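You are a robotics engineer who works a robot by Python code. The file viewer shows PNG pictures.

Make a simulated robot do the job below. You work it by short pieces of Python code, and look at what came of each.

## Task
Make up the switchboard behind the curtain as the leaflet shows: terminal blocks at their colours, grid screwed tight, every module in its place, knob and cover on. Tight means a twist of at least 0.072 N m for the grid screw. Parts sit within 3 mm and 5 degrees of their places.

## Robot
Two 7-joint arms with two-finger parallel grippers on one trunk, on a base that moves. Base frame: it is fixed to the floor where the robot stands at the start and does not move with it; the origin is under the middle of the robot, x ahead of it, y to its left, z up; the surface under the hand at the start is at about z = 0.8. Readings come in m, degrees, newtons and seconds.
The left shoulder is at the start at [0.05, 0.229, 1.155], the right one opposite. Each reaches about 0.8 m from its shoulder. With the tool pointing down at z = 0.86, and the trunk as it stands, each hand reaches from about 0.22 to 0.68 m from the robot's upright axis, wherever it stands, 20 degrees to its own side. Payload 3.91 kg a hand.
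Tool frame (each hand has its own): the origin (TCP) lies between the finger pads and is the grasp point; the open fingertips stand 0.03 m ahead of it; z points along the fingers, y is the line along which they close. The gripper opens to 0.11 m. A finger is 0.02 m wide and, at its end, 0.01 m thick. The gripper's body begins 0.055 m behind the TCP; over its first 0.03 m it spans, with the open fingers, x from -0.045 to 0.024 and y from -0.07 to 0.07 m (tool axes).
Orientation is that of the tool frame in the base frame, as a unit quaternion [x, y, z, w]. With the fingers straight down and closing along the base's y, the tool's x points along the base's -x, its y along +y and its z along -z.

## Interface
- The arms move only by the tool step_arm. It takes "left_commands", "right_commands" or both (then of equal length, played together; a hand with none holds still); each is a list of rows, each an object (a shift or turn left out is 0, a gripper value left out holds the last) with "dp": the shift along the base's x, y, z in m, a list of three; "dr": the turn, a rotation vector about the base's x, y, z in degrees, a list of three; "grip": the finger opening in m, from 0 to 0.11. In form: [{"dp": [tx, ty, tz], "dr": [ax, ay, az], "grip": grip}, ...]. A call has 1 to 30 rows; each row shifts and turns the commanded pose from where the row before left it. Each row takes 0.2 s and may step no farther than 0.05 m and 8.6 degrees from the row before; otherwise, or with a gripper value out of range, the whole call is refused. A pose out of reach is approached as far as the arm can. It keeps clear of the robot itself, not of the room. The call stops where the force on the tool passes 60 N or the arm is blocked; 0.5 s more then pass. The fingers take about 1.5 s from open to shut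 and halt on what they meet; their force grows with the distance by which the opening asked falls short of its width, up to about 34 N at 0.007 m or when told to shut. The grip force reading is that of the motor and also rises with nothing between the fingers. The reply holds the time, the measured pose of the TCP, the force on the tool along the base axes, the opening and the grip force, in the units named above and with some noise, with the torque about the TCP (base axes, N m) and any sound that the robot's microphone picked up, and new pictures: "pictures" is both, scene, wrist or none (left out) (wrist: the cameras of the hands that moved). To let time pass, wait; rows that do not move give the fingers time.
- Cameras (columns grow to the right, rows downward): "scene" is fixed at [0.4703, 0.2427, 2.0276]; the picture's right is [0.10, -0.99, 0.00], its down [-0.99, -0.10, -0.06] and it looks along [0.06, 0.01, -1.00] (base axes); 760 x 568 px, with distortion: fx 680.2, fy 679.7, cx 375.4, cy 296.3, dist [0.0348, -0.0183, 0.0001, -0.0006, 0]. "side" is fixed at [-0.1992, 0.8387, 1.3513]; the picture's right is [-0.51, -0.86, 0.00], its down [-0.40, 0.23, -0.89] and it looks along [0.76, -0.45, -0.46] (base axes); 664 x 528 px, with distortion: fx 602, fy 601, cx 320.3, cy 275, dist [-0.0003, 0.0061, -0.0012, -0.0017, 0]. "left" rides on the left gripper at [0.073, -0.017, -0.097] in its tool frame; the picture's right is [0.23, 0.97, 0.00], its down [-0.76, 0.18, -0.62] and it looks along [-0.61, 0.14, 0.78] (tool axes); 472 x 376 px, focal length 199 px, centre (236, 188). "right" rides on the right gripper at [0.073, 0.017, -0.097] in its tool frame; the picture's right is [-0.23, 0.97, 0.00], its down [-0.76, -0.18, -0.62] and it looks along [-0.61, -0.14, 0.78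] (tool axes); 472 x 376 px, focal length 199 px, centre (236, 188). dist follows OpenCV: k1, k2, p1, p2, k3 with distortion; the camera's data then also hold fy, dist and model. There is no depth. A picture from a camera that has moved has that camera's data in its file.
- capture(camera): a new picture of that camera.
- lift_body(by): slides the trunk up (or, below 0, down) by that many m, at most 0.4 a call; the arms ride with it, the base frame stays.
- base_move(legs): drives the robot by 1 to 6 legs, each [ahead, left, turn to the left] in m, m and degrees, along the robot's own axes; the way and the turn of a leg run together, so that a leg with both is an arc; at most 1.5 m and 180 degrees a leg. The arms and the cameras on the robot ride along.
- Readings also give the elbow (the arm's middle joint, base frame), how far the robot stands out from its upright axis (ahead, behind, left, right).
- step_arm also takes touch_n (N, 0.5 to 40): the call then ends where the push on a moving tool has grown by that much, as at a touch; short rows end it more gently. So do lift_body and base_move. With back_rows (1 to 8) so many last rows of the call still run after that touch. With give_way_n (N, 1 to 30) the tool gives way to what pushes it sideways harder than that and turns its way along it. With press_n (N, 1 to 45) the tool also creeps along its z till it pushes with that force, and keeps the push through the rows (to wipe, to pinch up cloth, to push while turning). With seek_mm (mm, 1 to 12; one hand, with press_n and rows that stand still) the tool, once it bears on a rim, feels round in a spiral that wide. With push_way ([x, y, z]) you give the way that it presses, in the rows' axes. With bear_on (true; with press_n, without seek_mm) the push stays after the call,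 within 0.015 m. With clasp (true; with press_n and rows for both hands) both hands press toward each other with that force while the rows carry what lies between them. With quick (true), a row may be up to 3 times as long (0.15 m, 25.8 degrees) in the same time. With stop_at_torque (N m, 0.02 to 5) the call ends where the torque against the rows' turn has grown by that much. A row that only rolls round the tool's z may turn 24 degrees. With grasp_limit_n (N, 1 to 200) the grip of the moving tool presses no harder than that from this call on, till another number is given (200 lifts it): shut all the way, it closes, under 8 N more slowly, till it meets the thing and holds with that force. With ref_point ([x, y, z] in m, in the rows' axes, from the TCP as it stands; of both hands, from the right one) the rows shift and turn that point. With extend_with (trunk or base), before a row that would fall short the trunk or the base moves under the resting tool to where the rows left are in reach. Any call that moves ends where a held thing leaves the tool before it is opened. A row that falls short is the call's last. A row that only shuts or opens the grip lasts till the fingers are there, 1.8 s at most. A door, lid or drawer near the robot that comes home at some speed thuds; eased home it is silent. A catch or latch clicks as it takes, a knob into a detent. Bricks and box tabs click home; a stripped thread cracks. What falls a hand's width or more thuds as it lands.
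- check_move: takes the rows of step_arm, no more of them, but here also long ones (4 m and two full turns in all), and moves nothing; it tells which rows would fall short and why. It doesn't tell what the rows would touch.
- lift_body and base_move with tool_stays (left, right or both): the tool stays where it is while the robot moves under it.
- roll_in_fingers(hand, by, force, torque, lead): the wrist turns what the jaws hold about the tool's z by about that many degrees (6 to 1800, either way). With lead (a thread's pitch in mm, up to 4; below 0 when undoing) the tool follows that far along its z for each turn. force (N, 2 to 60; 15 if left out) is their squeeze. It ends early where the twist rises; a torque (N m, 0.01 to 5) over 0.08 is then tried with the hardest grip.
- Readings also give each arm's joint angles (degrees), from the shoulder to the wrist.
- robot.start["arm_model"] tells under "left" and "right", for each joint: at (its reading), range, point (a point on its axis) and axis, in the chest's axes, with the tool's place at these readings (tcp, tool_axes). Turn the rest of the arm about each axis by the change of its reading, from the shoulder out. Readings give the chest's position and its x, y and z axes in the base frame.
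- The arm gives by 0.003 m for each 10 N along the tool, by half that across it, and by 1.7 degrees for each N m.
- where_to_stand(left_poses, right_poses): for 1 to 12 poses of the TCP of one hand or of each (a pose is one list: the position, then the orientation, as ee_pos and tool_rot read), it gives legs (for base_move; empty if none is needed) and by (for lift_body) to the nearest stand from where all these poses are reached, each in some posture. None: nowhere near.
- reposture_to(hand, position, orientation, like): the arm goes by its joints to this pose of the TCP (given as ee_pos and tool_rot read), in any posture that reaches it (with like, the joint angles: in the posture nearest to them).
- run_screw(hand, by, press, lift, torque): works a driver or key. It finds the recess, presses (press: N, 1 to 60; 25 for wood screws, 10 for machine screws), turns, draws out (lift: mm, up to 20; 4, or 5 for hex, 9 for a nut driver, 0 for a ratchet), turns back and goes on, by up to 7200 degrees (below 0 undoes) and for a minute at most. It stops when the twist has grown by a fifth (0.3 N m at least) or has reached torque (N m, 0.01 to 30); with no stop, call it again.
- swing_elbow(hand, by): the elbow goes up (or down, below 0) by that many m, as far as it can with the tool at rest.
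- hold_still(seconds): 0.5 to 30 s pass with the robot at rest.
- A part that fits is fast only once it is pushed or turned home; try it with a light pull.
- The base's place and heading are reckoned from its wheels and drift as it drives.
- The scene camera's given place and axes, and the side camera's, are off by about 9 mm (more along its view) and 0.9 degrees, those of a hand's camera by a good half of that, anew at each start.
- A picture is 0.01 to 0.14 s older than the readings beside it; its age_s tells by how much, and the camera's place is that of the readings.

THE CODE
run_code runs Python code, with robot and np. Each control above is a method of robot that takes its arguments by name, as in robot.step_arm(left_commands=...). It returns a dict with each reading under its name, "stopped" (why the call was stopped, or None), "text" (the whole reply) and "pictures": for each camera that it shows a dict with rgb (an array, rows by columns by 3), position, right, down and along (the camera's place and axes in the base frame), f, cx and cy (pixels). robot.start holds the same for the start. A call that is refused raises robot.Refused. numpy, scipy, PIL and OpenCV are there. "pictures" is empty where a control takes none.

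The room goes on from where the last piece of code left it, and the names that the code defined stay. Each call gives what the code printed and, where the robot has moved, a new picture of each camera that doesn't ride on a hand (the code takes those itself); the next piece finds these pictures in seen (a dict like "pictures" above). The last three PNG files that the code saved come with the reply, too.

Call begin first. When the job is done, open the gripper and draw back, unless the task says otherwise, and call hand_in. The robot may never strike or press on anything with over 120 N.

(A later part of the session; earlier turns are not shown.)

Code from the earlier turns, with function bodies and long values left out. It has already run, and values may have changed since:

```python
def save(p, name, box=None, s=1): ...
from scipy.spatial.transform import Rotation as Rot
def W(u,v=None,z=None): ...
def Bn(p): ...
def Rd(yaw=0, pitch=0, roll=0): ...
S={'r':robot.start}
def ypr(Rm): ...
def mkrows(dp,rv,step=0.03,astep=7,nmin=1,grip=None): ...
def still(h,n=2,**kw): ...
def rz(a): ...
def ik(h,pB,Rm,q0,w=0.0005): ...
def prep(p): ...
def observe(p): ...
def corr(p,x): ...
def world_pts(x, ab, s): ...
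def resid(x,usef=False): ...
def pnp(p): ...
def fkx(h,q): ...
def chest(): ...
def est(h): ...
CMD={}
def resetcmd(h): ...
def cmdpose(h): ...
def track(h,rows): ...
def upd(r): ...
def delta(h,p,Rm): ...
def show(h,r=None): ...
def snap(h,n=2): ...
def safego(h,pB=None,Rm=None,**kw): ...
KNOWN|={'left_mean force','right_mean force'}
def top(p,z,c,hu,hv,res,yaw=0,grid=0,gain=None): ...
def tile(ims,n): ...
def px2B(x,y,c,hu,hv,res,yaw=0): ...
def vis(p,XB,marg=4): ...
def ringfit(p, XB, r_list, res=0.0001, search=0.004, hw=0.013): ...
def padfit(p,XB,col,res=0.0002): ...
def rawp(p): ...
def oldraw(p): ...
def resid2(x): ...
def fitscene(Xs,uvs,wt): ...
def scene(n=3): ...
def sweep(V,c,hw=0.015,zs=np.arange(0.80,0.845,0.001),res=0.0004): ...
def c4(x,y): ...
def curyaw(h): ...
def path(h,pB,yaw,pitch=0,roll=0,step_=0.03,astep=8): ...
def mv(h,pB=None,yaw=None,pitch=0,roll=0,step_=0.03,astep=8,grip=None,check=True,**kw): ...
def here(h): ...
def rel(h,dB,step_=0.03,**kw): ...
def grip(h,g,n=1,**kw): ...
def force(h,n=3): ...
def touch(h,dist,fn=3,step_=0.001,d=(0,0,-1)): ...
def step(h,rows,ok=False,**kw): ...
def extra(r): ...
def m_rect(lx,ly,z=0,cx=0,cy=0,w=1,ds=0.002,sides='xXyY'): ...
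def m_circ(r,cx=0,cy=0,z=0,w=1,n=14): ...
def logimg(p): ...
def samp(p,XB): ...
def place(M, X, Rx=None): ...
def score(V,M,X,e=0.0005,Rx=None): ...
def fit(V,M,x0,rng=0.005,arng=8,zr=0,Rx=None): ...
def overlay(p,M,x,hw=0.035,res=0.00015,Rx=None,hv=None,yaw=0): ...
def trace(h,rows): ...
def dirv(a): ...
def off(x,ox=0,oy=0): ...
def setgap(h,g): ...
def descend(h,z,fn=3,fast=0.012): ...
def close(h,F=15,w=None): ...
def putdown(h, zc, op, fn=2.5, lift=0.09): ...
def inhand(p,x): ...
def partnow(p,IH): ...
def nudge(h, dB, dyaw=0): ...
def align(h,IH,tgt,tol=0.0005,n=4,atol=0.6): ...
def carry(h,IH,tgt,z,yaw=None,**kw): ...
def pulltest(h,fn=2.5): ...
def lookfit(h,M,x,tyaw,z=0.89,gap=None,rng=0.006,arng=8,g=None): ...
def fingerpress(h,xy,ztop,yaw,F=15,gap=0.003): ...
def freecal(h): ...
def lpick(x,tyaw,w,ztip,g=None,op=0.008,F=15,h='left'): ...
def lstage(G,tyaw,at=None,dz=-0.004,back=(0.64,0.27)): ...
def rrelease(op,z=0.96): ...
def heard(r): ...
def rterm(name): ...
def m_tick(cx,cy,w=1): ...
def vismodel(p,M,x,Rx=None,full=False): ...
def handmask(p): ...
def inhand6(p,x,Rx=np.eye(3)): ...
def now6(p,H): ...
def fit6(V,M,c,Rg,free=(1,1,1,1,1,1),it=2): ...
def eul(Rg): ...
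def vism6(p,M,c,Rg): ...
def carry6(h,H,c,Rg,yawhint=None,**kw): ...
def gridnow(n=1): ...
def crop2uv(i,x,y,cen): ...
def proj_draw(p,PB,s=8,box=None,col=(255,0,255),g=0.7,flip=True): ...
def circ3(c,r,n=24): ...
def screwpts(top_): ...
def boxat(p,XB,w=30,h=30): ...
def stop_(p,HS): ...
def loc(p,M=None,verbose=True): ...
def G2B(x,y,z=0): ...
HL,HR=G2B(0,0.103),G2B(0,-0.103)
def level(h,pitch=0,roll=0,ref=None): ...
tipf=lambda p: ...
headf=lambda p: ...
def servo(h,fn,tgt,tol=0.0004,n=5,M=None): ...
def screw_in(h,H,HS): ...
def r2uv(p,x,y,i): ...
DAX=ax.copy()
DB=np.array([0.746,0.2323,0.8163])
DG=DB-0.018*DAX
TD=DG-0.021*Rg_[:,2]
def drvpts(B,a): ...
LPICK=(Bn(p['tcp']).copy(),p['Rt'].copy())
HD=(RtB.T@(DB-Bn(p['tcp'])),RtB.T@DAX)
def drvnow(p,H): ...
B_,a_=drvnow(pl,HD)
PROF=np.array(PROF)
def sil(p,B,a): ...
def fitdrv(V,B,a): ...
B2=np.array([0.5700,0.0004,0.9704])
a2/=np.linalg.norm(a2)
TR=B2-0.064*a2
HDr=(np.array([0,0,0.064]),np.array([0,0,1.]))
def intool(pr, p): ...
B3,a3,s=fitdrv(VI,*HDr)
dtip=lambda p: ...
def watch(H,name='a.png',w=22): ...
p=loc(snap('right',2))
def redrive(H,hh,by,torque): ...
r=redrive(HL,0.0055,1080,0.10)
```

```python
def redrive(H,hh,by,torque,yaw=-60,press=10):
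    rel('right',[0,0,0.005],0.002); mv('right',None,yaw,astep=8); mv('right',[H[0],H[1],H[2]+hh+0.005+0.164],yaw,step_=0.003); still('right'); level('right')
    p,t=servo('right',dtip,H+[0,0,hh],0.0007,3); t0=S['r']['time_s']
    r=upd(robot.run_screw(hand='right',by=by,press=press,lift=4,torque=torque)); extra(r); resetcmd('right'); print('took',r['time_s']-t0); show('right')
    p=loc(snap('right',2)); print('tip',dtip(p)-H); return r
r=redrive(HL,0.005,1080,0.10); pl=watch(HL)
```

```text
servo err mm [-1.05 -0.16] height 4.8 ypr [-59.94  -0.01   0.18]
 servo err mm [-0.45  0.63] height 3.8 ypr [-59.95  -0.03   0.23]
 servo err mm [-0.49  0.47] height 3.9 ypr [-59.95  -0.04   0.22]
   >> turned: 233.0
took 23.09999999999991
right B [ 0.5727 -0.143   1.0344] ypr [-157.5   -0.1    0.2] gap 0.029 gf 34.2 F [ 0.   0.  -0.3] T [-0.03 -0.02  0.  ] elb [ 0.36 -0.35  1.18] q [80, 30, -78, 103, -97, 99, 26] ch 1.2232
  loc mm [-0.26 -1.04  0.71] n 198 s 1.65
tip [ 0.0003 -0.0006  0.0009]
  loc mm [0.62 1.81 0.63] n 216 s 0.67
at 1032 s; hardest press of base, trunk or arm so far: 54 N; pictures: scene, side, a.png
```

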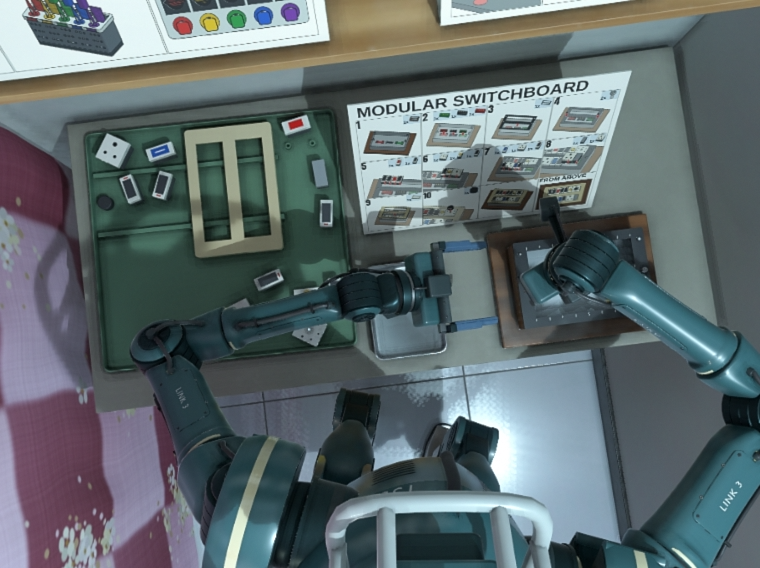

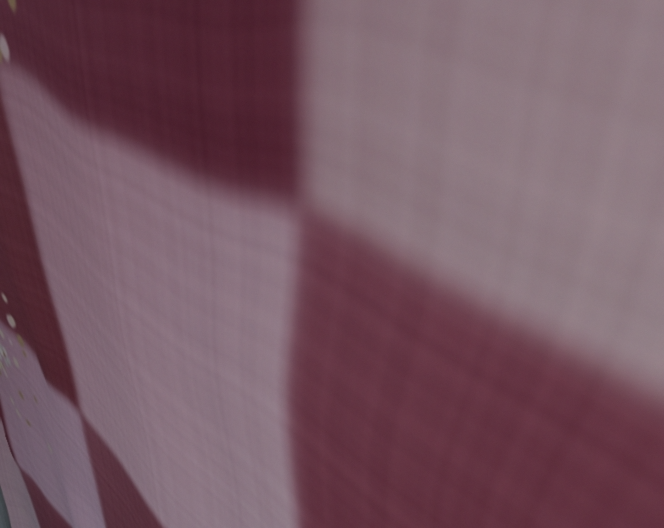

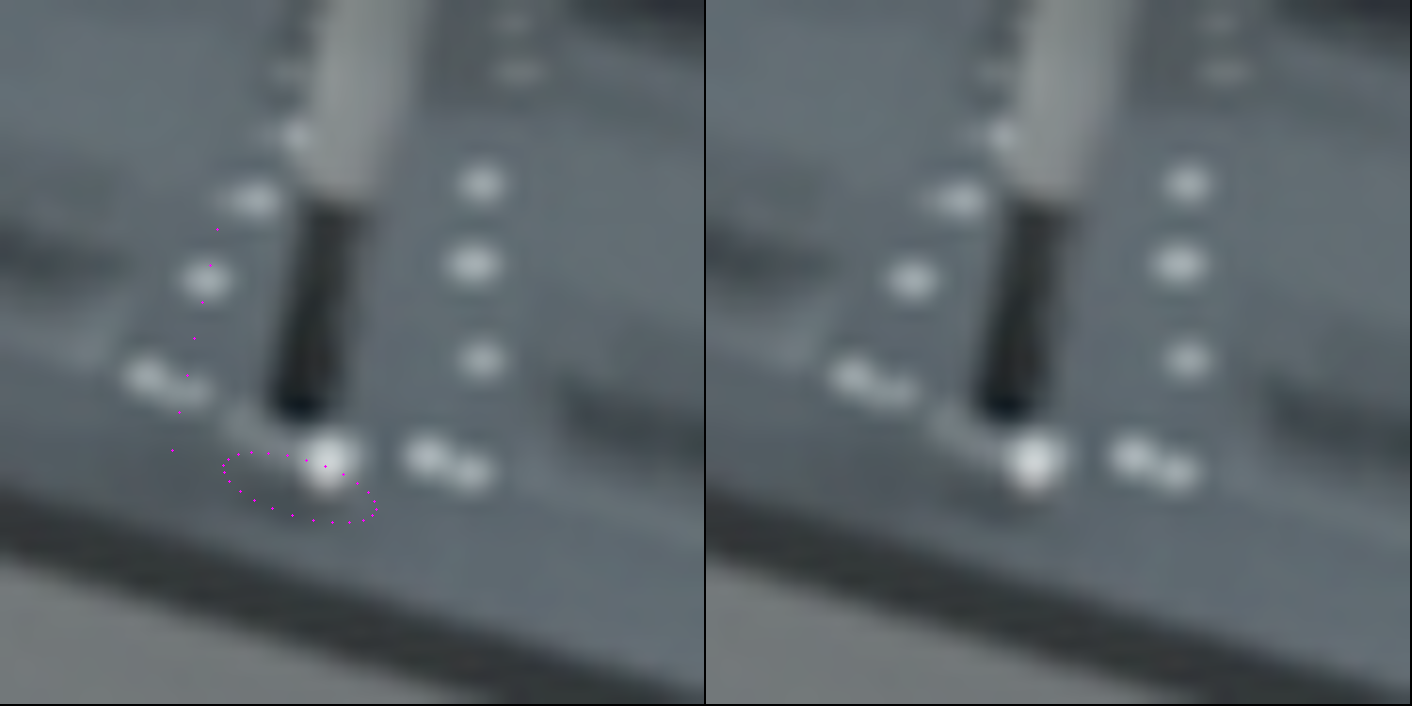

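```python
KNOWN.discard('stopped'); print(r['stopped']); print(r['text'][-400:])
r2=upd(robot.hold_still(seconds=1.5)); print(r2['text'])
```

```text
the twist has grown
elbow: [0.4345, -0.2623, 1.1791]
trunk travel left (down, up): [-0.444, 0.059]
robot x, y, heading: [0.1731, 0.1547, -9.0]
stands out: [0.531, 0.295, 0.496, 0.431]
chest position: [0.1709, 0.1535, 1.2232]
chest axes: [[0.9871, -0.1604, -0.0001], [0.1604, 0.9871, -0.0001], [0.0001, 0.0, 1.0]]
hardest press of base, trunk or arm so far: 54 N
stops so far: 4
turned: 233.0
stopped: the twist has grown
time_s: 1033.1
left_ee_pos: [0.5743, 0.0927, 0.9741]
left_tool_rot: [0.508, 0.641, -0.357, 0.45]
left_contact_force: [0.0, -0.1, 0.7]
left_mean force: [0.25, -0.21, 0.11]
left_wrist_torque: [-0.03, -0.01, 0.02]
left_finger_gap: 0.1097
left_gripper_force: 0.0
left_joint angles: [31.9, 42.6, -59.5, 117.8, 61.6, -25.7, -13.7]
left_elbow: [0.4224, 0.5469, 1.0245]
right_ee_pos: [0.5901, -0.0093, 1.0346]
right_tool_rot: [0.952, 0.305, 0.002, 0.001]
right_contact_force: [0.1, 0.2, 0.0]
right_mean force: [0.27, -0.06, 0.05]
right_wrist_torque: [0.04, -0.03, -0.04]
right_finger_gap: 0.029
right_gripper_force: 33.9
right_joint angles: [80.1, 30.3, -77.6, 102.7, -97.1, 98.9, 26.0]
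right_elbow: [0.4345, -0.2623, 1.1791]
trunk travel left (down, up): [-0.444, 0.059]
robot x, y, heading: [0.1731, 0.1547, -9.0]
stands out: [0.531, 0.295, 0.496, 0.431]
chest position: [0.1708, 0.1535, 1.2234]
chest axes: [[0.9871, -0.1604, 0.0], [0.1604, 0.9871, 0.0], [0.0, 0.0, 1.0]]
hardest press of base, trunk or arm so far: 54 N
stops so far: 4
at 1033 s; hardest press of base, trunk or arm so far: 54 N; pictures: scene, side
```

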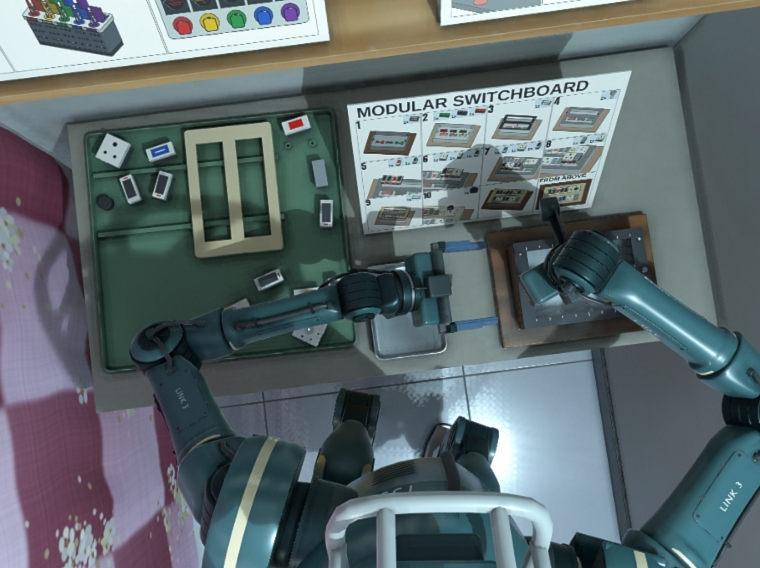

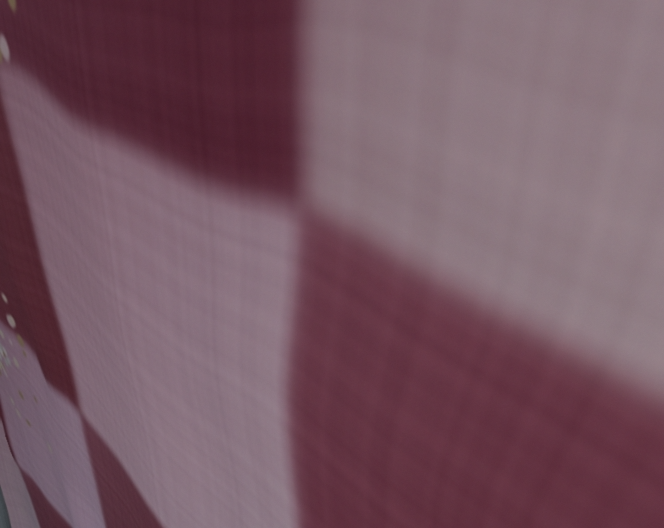

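```python
def meanft(h,n=8):
    T=[];F=[]
    for i in range(n):
        r=step(h,[{'dp':[0,0,0]}]); T.append(Bn(r[h+'_wrist_torque'])); F.append(Bn(r[h+'_contact_force']))
    return np.mean(F,0),np.mean(T,0)
def twistcheck(goal=0.095,maxang=30,da=1.5):
    F0,T0=meanft('right',16); print('base',np.round(F0,1),np.round(T0,3))
    r=step('right',[{'dp':[0,0,0]}]*6,ok=True,press_n=10); F,T=meanft('right',6); print('pressed',np.round(F,1),np.round(T,3)); y0=ypr(est('right')[1])[0]
    a=0
    while a<maxang:
        r=upd(robot.step_arm(right_commands=[{'dr':[0,0,-da]},{'dp':[0,0,0]}])); extra(r); a+=da
        F,T=meanft('right',6); print(a,'yaw',round(ypr(est('right')[1])[0]-y0,1),'F',np.round(F,1),'Tz',round(T[2],3),'z',round(est('right')[0][2],4))
        if T[2]>goal:
            F,T=meanft('right',16); print('  confirm',round(T[2],3))
            if T[2]>goal-0.005: break
    return T[2]
_tr=track
def track(h,rows):
    if np.linalg.norm(S['r'][h+'_contact_force'])>4:
        c=CMD[h]
        for x in rows: c['p']=c['p']+np.array(x.get('dp',[0,0,0])); c['R']=Rot.from_rotvec(x.get('dr',[0,0,0]),degrees=True).as_matrix()@c['R']
    else: _tr(h,rows)
tz=twistcheck()
```

```text
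base [-0.1 -0.1  0.1] [-0.001  0.005 -0.   ]
pressed [-0.8 -0.2  8.3] [-0.064  0.087  0.002]
1.5 yaw -1.5 F [-1.  -0.2  9.7] Tz 0.01 z 1.0349
3.0 yaw -3.0 F [-0.6 -0.3  9.8] Tz 0.033 z 1.0345
4.5 yaw -4.3 F [-1.2 -0.3  9.9] Tz 0.047 z 1.0346
6.0 yaw -5.7 F [-0.6  0.1 10. ] Tz 0.033 z 1.0347
7.5 yaw -7.2 F [-0.5 -0.   7.5] Tz 0.043 z 1.0347
9.0 yaw -8.5 F [-0.6 -0.3  7.7] Tz 0.053 z 1.035
10.5 yaw -10.4 F [-0.7 -0.4  9.8] Tz 0.077 z 1.0346
12.0 yaw -11.7 F [-0.1 -0.7  9.2] Tz 0.052 z 1.035
13.5 yaw -13.2 F [-1.   0.7  9.7] Tz 0.062 z 1.0351
15.0 yaw -14.8 F [-0.3  0.1  7.8] Tz 0.05 z 1.0347
16.5 yaw -16.2 F [-0.1 -0.4  7.6] Tz 0.052 z 1.0348
18.0 yaw -17.5 F [-0.4  0.8  7.6] Tz 0.053 z 1.035
19.5 yaw -19.5 F [-0.8  0.6  7.6] Tz 0.063 z 1.0348
21.0 yaw -20.9 F [-0.5  0.5  7.6] Tz 0.113 z 1.035
  confirm 0.085
22.5 yaw -22.3 F [-0.1  0.7  7.4] Tz 0.062 z 1.0342
24.0 yaw 336.4 F [0.1 0.4 7.8] Tz 0.075 z 1.0346
25.5 yaw 334.9 F [-0.1  0.2  7.5] Tz 0.098 z 1.0346
  confirm 0.076
27.0 yaw 333.2 F [-0.4  0.5  7.5] Tz 0.073 z 1.0344
28.5 yaw 331.9 F [-0.2  0.5  7.4] Tz 0.088 z 1.034
30.0 yaw 330.1 F [-0.4  0.4  8.2] Tz 0.075 z 1.0344
at 1101 s; hardest press of base, trunk or arm so far: 54 N; pictures: scene, side
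```

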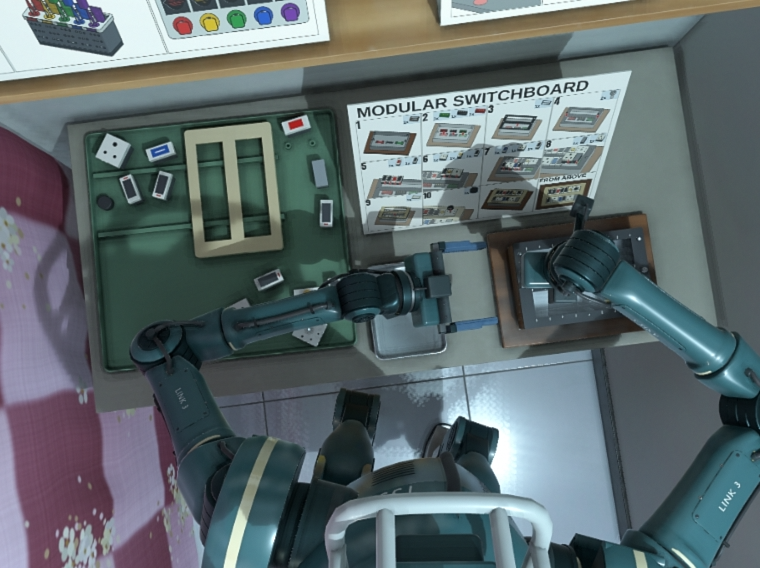

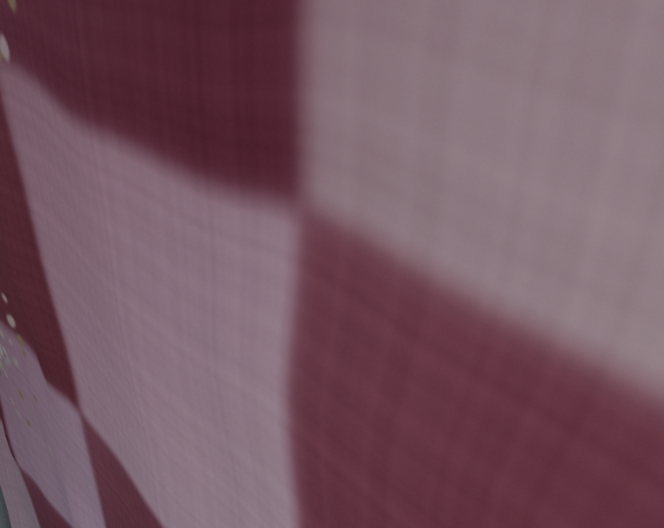

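```python
def twistmore(goal=0.102,maxang=45,da=3,n=14):
    a=0; hist=[]
    while a<maxang:
        r=upd(robot.step_arm(right_commands=[{'dr':[0,0,-da]}])); extra(r); a+=da; T=[r['right_wrist_torque'][2]]
        for i in range(n): T.append(step('right',[{'dp':[0,0,0]}])['right_wrist_torque'][2])
        m=np.mean(T); hist.append(m); print(a,'Tz',round(m,3),'first4',round(np.mean(T[:4]),3),'last4',round(np.mean(T[-4:]),3),'F',np.round(Bn(S['r']['right_contact_force']),1),'z',round(est('right')[0][2],4),'q7',S['r']['right_joint angles'][6])
        if len(hist)>1 and np.mean(hist[-2:])>goal: break
    return hist
h_=twistmore()
```

```text
3 Tz 0.082 first4 0.12 last4 0.065 F [-0.7  1.   7.3] z 1.0342 q7 58.1
6 Tz 0.077 first4 0.098 last4 0.08 F [-0.3 -0.3  7.9] z 1.0347 q7 61.7
9 Tz 0.069 first4 0.095 last4 0.065 F [ 0.  -1.2  7.4] z 1.0346 q7 64.9
12 Tz 0.077 first4 0.112 last4 0.058 F [ 0.1 -0.1  7.4] z 1.0345 q7 67.4
15 Tz 0.119 first4 0.122 last4 0.112 F [-1.1  0.4  7.7] z 1.0346 q7 70.4
18 Tz 0.096 first4 0.108 last4 0.09 F [-0.1  0.5  8.6] z 1.0343 q7 73.2
at 1131 s; hardest press of base, trunk or arm so far: 54 N; pictures: scene, side
```

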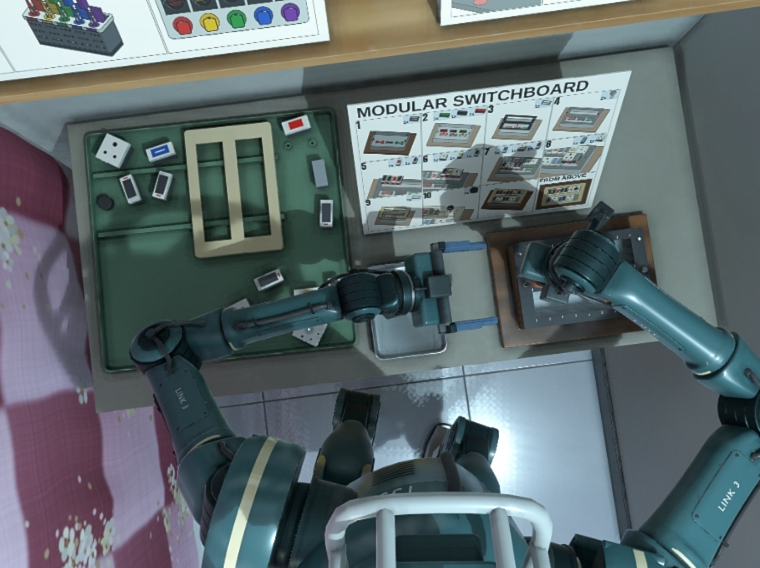

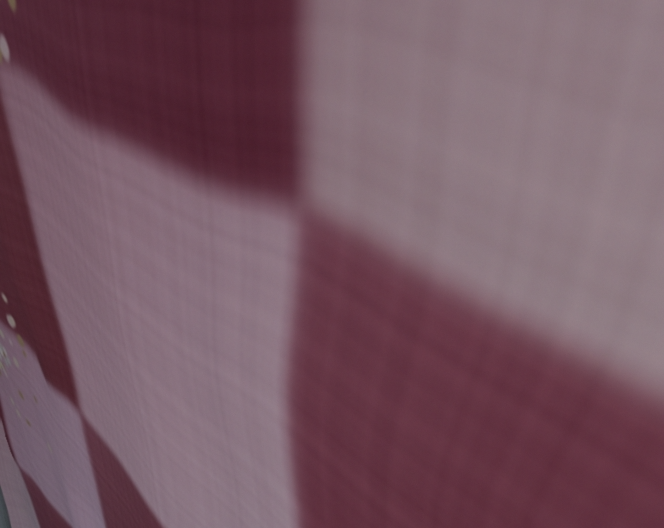

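```python
def unload():
    upd(robot.step_arm(right_commands=[{'dr':[0,0,2.0]},{'dp':[0,0,0]}])); print('Tz',meanft('right',5)[1][2])
    r=upd(robot.step_arm(right_commands=mkrows(W([0,0,0.018]),np.zeros(3),0.002))); extra(r); resetcmd('right'); rel('right',[0,0,0.02],0.01)
unload(); pl=watch(HL)
mv('right',[0.573,-0.2,1.075],-60); mv('right',[HR[0],HR[1],1.07],-70,step_=0.02); show('right')
mv('right',[HR[0],HR[1],1.051],-70,step_=0.005,touch_n=2); still('right'); level('right')
safego('left',[0.58,-0.13,0.985],Rd(-90,65),step_=0.015,astep=5); still('left'); show('left')
hd=HR+[0,0,0.008]
p,t=servo('right',dtip,hd,0.0006,3); rel('right',[0,0,hd[2]+0.005-t[2]],0.002); still('right'); p=loc(snap('right',2)); t=dtip(p); print(t-hd); show('right')
r=upd(robot.run_screw(hand='right',by=1080,press=10,lift=4,torque=0.10)); extra(r); resetcmd('right'); show('right')
p=loc(snap('right',2)); print(dtip(p)-HR); pl=watch(HR,'b.png',16)
```

```text
Tz -0.024
  loc mm [0.62 0.31 1.17] n 216 s 0.7
right B [ 0.5727 -0.3495  1.0683] ypr [-69.8   0.2  -0.4] gap 0.029 gf 33.8 F [ 0.6 -0.2 -0.9] T [0.   0.   0.04] elb [ 0.28 -0.4   1.2 ] q [86, 48, -75, 85, -94, 102, -96] ch 1.211
left B [ 0.5789 -0.1283  0.9854] ypr [-90.4  65.    0.2] gap 0.1097 gf 0.2 F [-0.6 -0.4  0.2] T [-0.01  0.02  0.01] elb [0.56 0.34 1.  ] q [40, 24, -60, 109, 50, -41, -3] ch 1.211
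 servo err mm [-1.38  1.15] height 8.8 ypr [-69.83  -0.05   0.33]
 servo err mm [-0.32  0.18] height 9.4 ypr [-69.85   0.02   0.31]
  loc mm [ 1.5  -1.33  0.26] n 95 s 2.22
[ 0.0005 -0.0004  0.0052]
right B [ 0.5705 -0.349   1.047 ] ypr [-69.8  -0.    0.4] gap 0.029 gf 34.0 F [-0.8 -0.3 -0.7] T [0.   0.   0.01] elb [ 0.28 -0.41  1.19] q [83, 49, -75, 86, -95, 99, -96] ch 1.211
   >> turned: 808.0
right B [ 0.5707 -0.3484  1.0408] ypr [68.4 -0.1 -0.2] gap 0.029 gf 34.0 F [-0.6 -0.5 -0.8] T [-0.02 -0.01 -0.01] elb [ 0.28 -0.4   1.15] q [73, 46, -61, 87, -103, 106, 125] ch 1.2113
  loc mm [ 0.56 -0.98  0.64] n 115 s 1.28
[-0.0005 -0.0014  0.0071]
  loc mm [ 1.02 -1.38  0.45] n 192 s 1.13
at 1204 s; hardest press of base, trunk or arm so far: 54 N; pictures: scene, side, a.png, b.png
```

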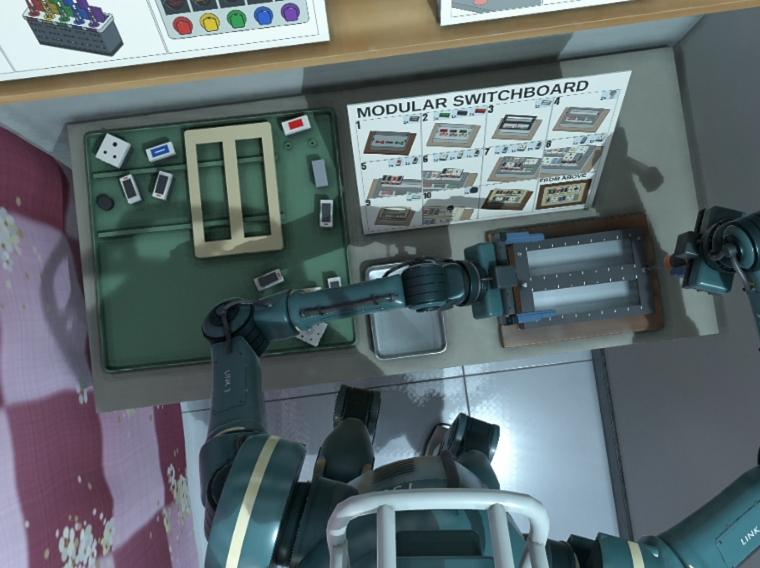

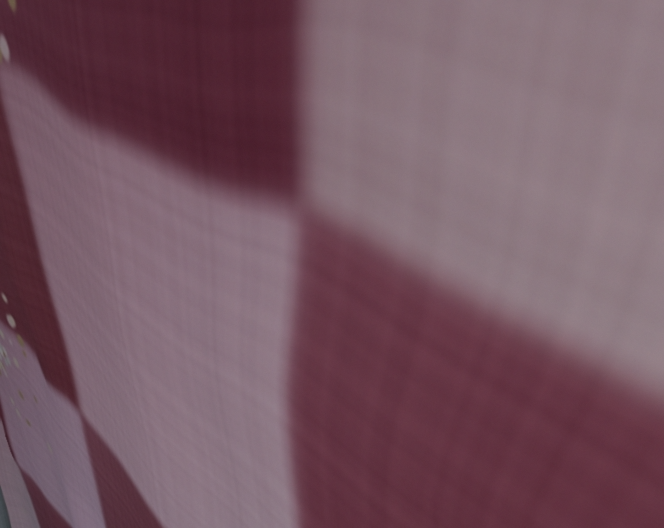

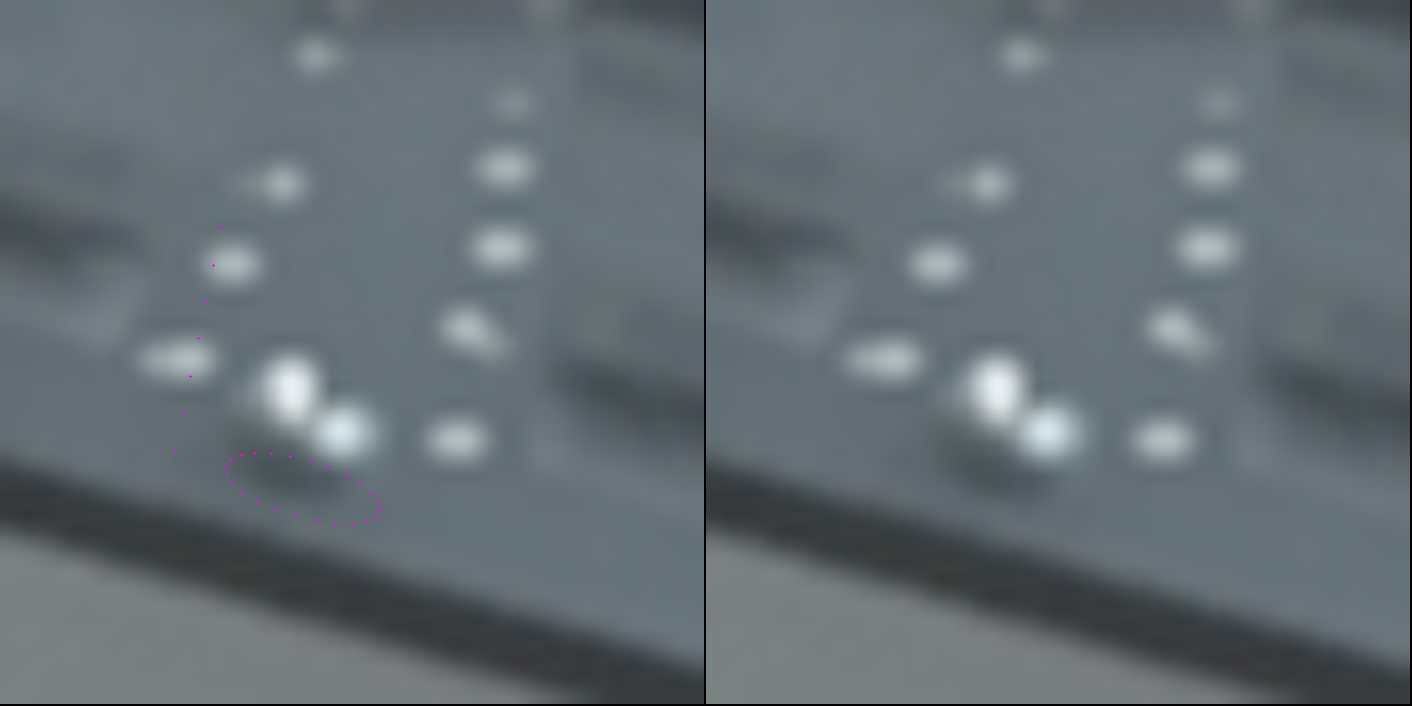

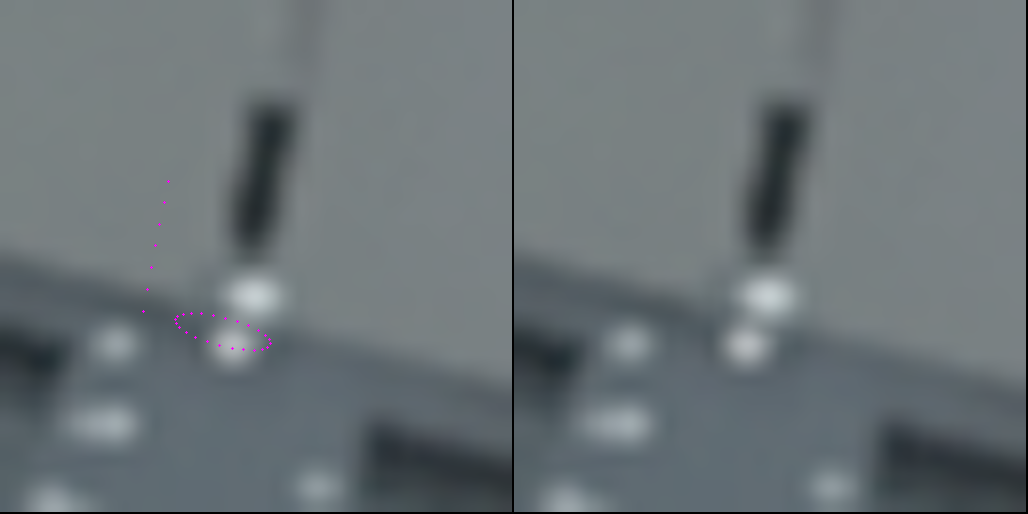

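```python
import inspect
r=redrive(HR,0.0055,1080,0.10); print(r['stopped']); watch(HR)
```

```text
servo err mm [-1.09  1.25] height 5.7 ypr [-60.12  -0.02  -0.05]
 servo err mm [0.1  0.27] height 5.9 ypr [-60.17   0.    -0.05]
   >> turned: 676.0
   >> stopped: the twist has grown
took 45.59999999999991
right B [ 0.5697 -0.3489  1.035 ] ypr [-159.3   -0.8    0.3] gap 0.029 gf 34.4 F [ 0.4  0.6 -0.2] T [-0.02 -0.05  0.03] elb [ 0.28 -0.4   1.17] q [77, 48, -68, 87, -100, 101, -6] ch 1.2073
  loc mm [ 0.32 -0.83  0.14] n 205 s 1.86
tip [ 0.0005 -0.0007  0.0011]
the twist has grown
  loc mm [ 1.02 -1.31  0.24] n 192 s 1.12
at 1260 s; hardest press of base, trunk or arm so far: 54 N; pictures: scene, side, a.png
```

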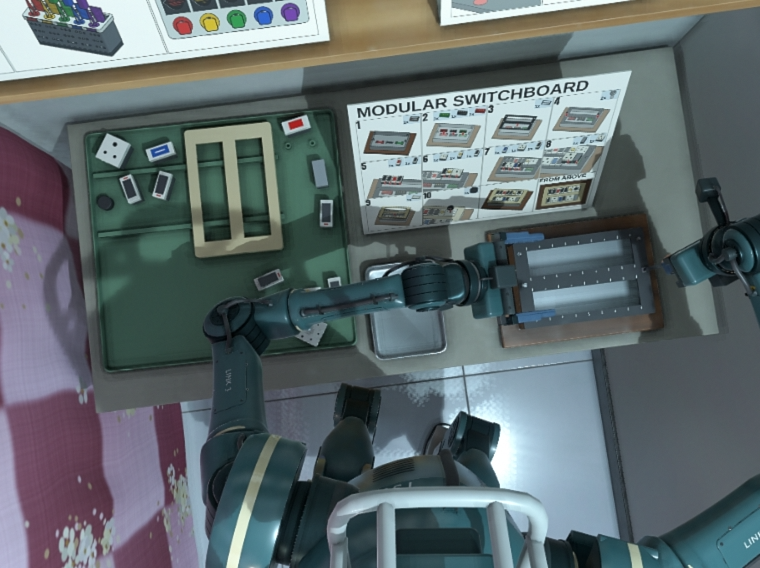

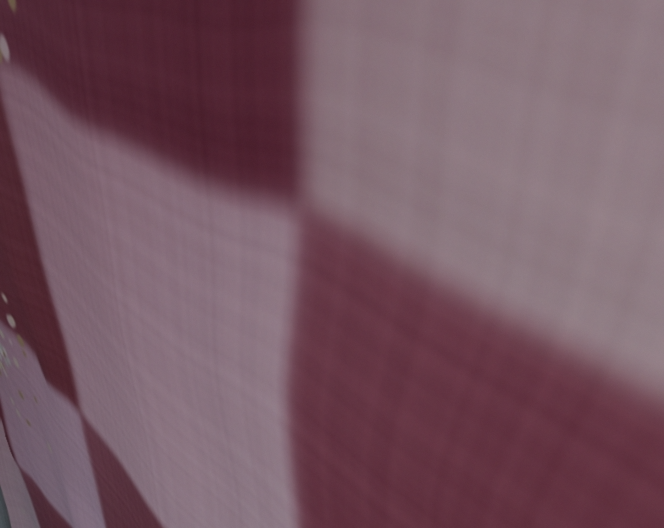

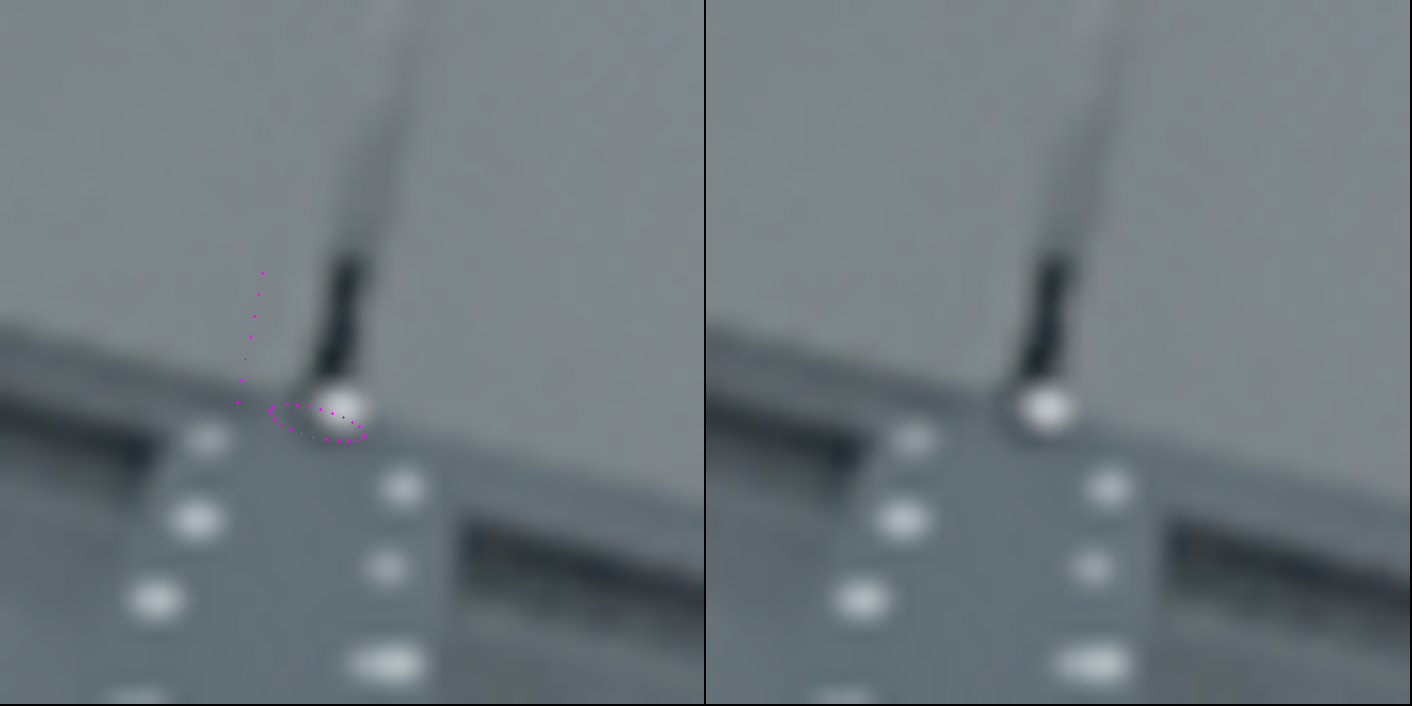

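```python
tz=twistcheck(goal=0.10,maxang=18,da=3); show('right')
```

```text
base [ 0.  -0.2 -0.3] [0.002 0.003 0.002]
pressed [-0.6 -0.5  9. ] [0.012 0.155 0.008]
3 yaw -2.9 F [-1.6  0.7  9. ] Tz 0.048 z 1.0358
6 yaw -5.7 F [-0.5  0.3  9. ] Tz 0.058 z 1.0353
9 yaw -8.9 F [-0.7  0.6  8.7] Tz 0.052 z 1.0349
12 yaw -12.0 F [-0.8  0.9  8.8] Tz 0.062 z 1.035
15 yaw -14.6 F [-0.8  0.1  8.7] Tz 0.053 z 1.0352
18 yaw -17.8 F [-0.6  0.1  9. ] Tz 0.103 z 1.0355
  confirm 0.096
right B [ 0.5704 -0.3484  1.0355] ypr [-177.2   -0.7    0.3] gap 0.029 gf 34.1 F [-0.6  1.5  8.5] T [0.1  0.07 0.04] elb [ 0.28 -0.4   1.16] q [77, 48, -67, 87, -100, 102, 12] ch 1.208
at 1287 s; hardest press of base, trunk or arm so far: 54 N; pictures: scene, side
```

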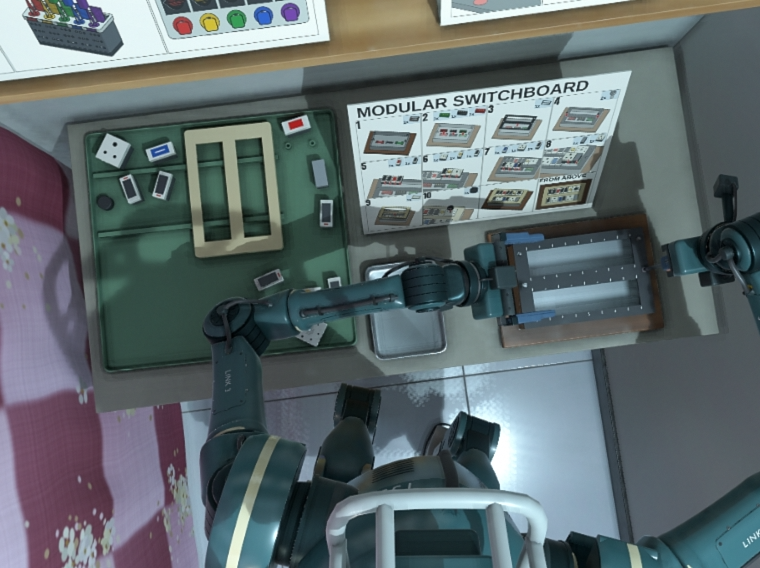

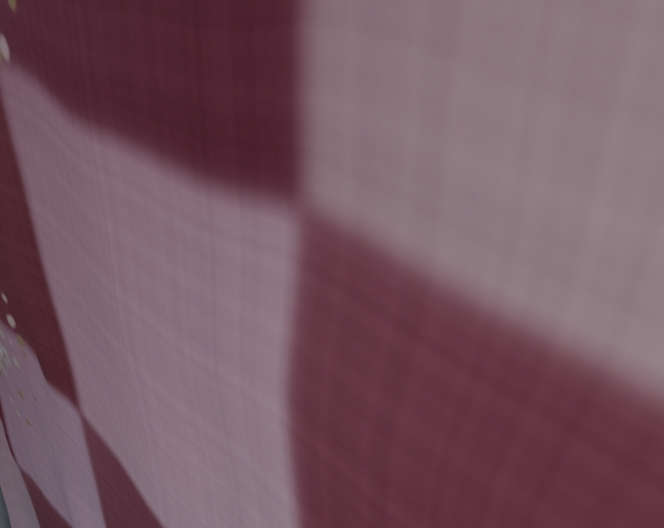

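```python
h_=twistmore(goal=0.100,maxang=36)
```

```text
3 Tz 0.053 first4 0.078 last4 0.045 F [-1.1  0.2  8.5] z 1.0353 q7 14.4
6 Tz 0.06 first4 0.093 last4 0.048 F [-1.8  0.2  8.1] z 1.0355 q7 17.3
9 Tz 0.079 first4 0.06 last4 0.1 F [-0.2  0.6  8.7] z 1.0357 q7 20.6
12 Tz 0.095 first4 0.095 last4 0.105 F [-0.7  0.9  8.7] z 1.0356 q7 23.8
15 Tz 0.071 first4 0.105 last4 0.06 F [-0.3  0.6  8. ] z 1.0353 q7 26.7
18 Tz 0.111 first4 0.128 last4 0.108 F [-0.1  0.4  8.7] z 1.0349 q7 29.5
21 Tz 0.087 first4 0.092 last4 0.092 F [0.5 0.3 7.7] z 1.0353 q7 32.9
24 Tz 0.079 first4 0.135 last4 0.055 F [-0.3  1.   8.1] z 1.0353 q7 35.5
27 Tz 0.107 first4 0.11 last4 0.107 F [ 0.2 -0.5  7.8] z 1.0354 q7 38.4
30 Tz 0.078 first4 0.105 last4 0.078 F [ 0.1 -0.4  8. ] z 1.035 q7 41.6
33 Tz 0.095 first4 0.138 last4 0.078 F [-0.3 -0.1  8.3] z 1.0355 q7 44.2
36 Tz 0.129 first4 0.143 last4 0.122 F [0.  0.  8.2] z 1.0354 q7 47.4
at 1346 s; hardest press of base, trunk or arm so far: 54 N; pictures: scene, side
```

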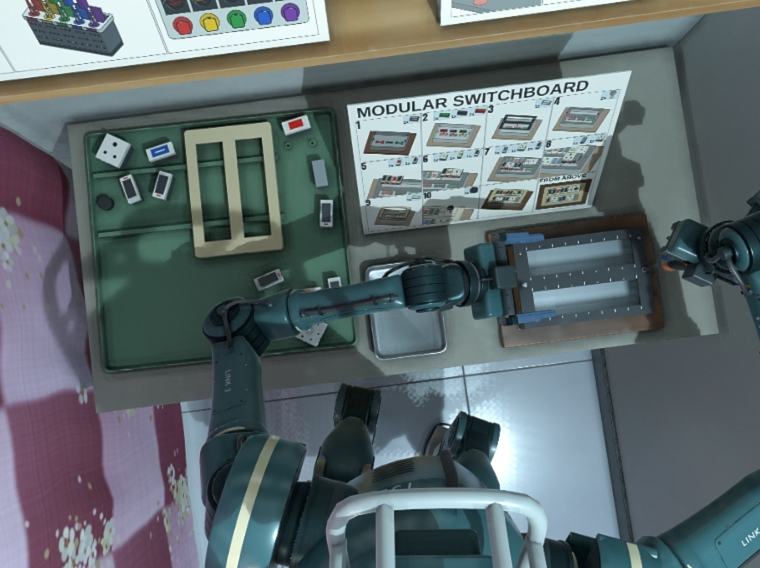

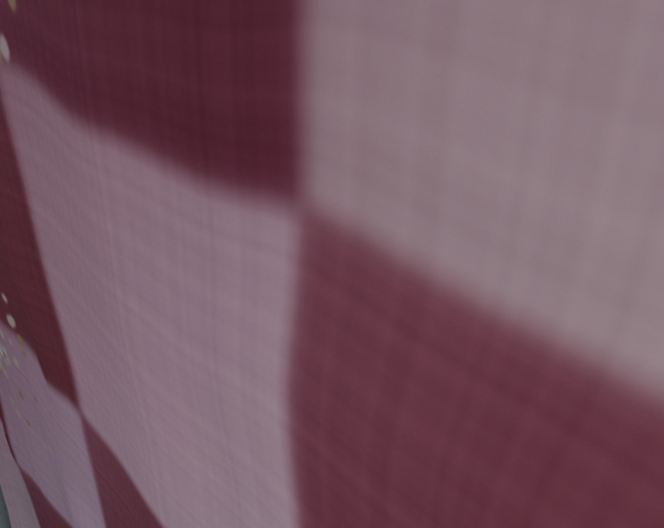

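```python
unload(); show('right'); show('left')
```

```text
Tz -0.024
right B [ 0.5706 -0.3487  1.0668] ypr [148.4  -0.5   0.5] gap 0.029 gf 33.9 F [0.1 0.7 0.5] T [-0.02 -0.03  0.02] elb [ 0.28 -0.4   1.18] q [80, 47, -66, 86, -99, 105, 46] ch 1.2127
left B [ 0.5786 -0.1288  0.9847] ypr [-90.3  64.9   0.1] gap 0.1097 gf 0.1 F [0.  0.2 0.4] T [-0.02  0.03  0.01] elb [0.55 0.34 1.  ] q [40, 24, -60, 109, 50, -41, -3] ch 1.2127
at 1351 s; hardest press of base, trunk or arm so far: 54 N; pictures: scene, side
```

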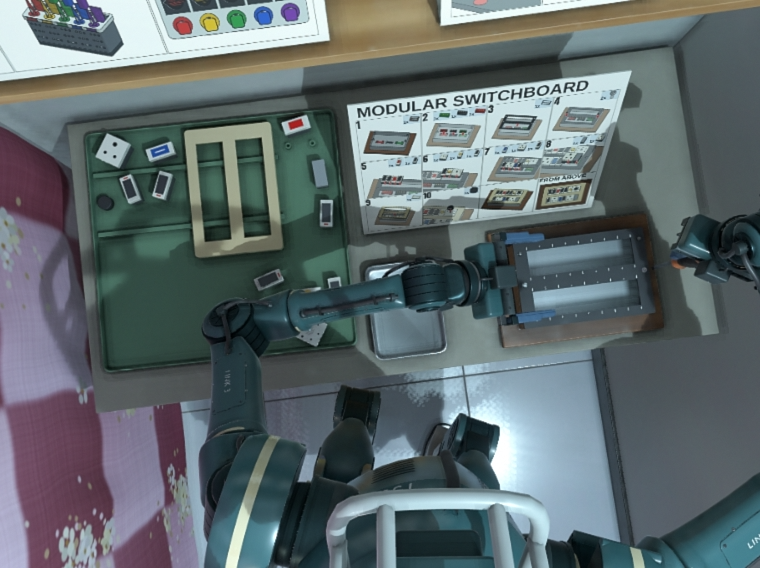

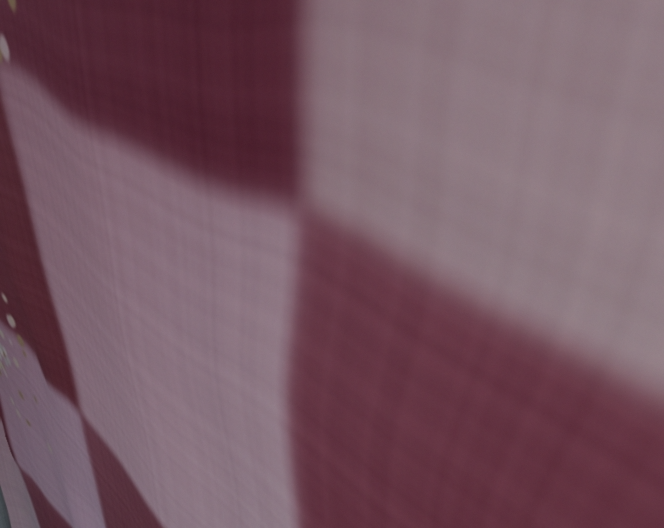

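```python
print('PROF',PROF); print('HD',HD); print('HDr',HDr); print('DB',DB,DAX,DG,'TD',TD,'LPICK',LPICK); print(B_,a_,B2,a2,B3,a3,TR)
mv('left',[0.58,0.10,1.0],-90,60); show('left')
```

```text
PROF [[ 0.004   0.003 ]
 [ 0.007   0.003 ]
 [ 0.01    0.003 ]
 [ 0.013   0.003 ]
 [ 0.016   0.003 ]
 [ 0.019   0.003 ]
 [ 0.022   0.003 ]
 [ 0.025   0.003 ]
 [ 0.028   0.003 ]
 [ 0.031   0.003 ]
 [ 0.034   0.003 ]
 [ 0.037   0.003 ]
 [ 0.04    0.003 ]
 [ 0.043   0.003 ]
 [ 0.046   0.003 ]
 [ 0.049   0.003 ]
 [ 0.052   0.003 ]
 [ 0.055   0.003 ]
 [ 0.058   0.003 ]
 [ 0.061   0.003 ]
 [ 0.064   0.003 ]
 [ 0.067   0.003 ]
 [ 0.07    0.003 ]
 [ 0.073   0.003 ]
 [ 0.076   0.003 ]
 [ 0.079   0.003 ]
 [ 0.082   0.003 ]
 [ 0.085   0.003 ]
 [ 0.088   0.003 ]
 [ 0.091   0.003 ]
 [ 0.094   0.003 ]
 [-0.008   0.0135]
 [-0.011   0.0134]
 [-0.014   0.0131]
 [-0.03    0.0133]
 [-0.035   0.014 ]
 [-0.04    0.0148]
 [-0.045   0.0154]
 [-0.05    0.0159]
 [-0.055   0.0162]
 [-0.06    0.0164]
 [-0.065   0.0165]
 [-0.07    0.0166]
 [-0.075   0.0167]
 [-0.08    0.0168]
 [-0.085   0.0168]
 [-0.09    0.0163]]
HD (array([ 0.0178, -0.0003,  0.0203]), array([1.    , 0.0041, 0.0018]))
HDr (array([0.   , 0.   , 0.064]), array([0., 0., 1.]))
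DB [0.746  0.2323 0.8163] [ 0.9959 -0.0467 -0.0779] [0.7281 0.2331 0.8177] TD [0.7297 0.2331 0.8386] LPICK (array([0.7298, 0.2327, 0.8378]), array([[ 0.9799,  0.1849, -0.0748],
       [ 0.1843, -0.9828, -0.0141],
       [-0.0761,  0.    , -0.9971]]))
[0.5694 0.0011 0.9704] [ 0.003  -0.0014 -1.    ] [0.57   0.0004 0.9704] [ 0.003   0.019  -0.9998] [ 0.0003 -0.0002  0.064 ] [ 0.0014 -0.0011  1.    ] [ 0.5698 -0.0008  1.0344]
left B [0.5771 0.1014 0.9989] ypr [-90.   59.8   0.2] gap 0.1097 gf 0.1 F [0.3 0.4 0.2] T [-0.   -0.01 -0.01] elb [0.5  0.55 1.13] q [28, 74, -52, 134, 86, -27, -25] ch 1.2127
at 1353 s; hardest press of base, trunk or arm so far: 54 N; pictures: scene, side
```

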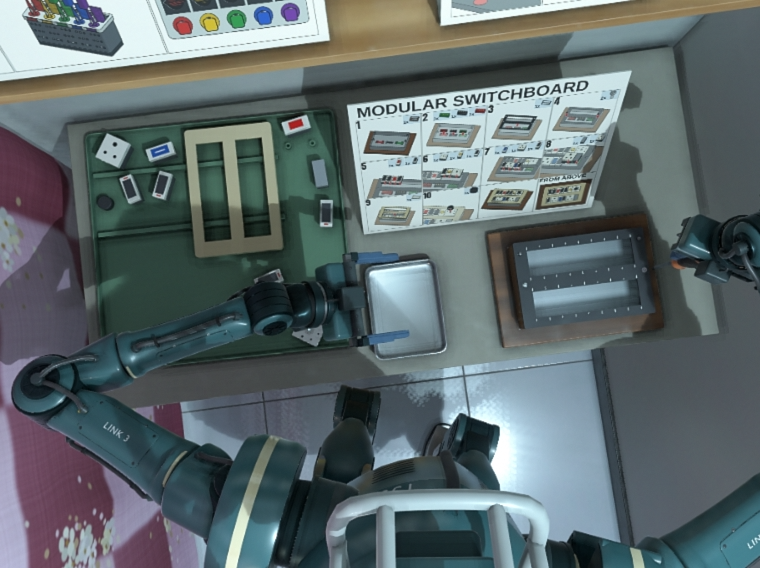

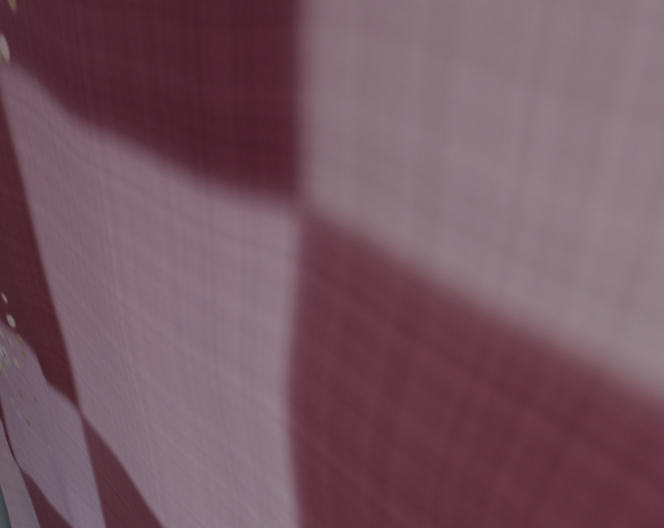

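```python
safego('left',[0.57,0.085,0.99],Rd(-90,90)); grip('left',0.055,1); show('left')
mv('right',[0.5698,-0.0008,1.067],-180,step_=0.025); mv('right',[0.5698,-0.0008,1.0344],-180,step_=0.01); still('right'); show('right')
pl=snap('left',2); pr=snap('right',1); Bd,ad=drvnow(pr,(np.array([0.0003,-0.0002,0.064]),np.array([0,0,1.]))); print(Bd,ad)
save(proj_draw(pl,drvpts(Bd,ad),3,(0,0,472,376),g=0.7),'a.png')
```

```text
left B [0.569  0.0865 0.9898] ypr [-150.2   89.9   60.2] gap 0.0553 gf 0.0 F [ 0.4 -0.8 -0.1] T [ 0.01 -0.02 -0.02] elb [0.41 0.53 1.02] q [-9, 53, -23, 123, 136, -29, -95] ch 1.2127
right B [ 0.5695 -0.0008  1.0342] ypr [-179.6   -0.1   -0.1] gap 0.029 gf 34.0 F [ 0.2  1.3 -0.3] T [ 0.03 -0.04 -0.01] elb [ 0.43 -0.27  1.19] q [85, 10, -83, 99, -94, 96, 66] ch 1.2132
[ 0.5705 -0.0004  0.9702] [ 0.0021  0.0019 -1.    ]
at 1361 s; hardest press of base, trunk or arm so far: 54 N; pictures: scene, side, a.png
```

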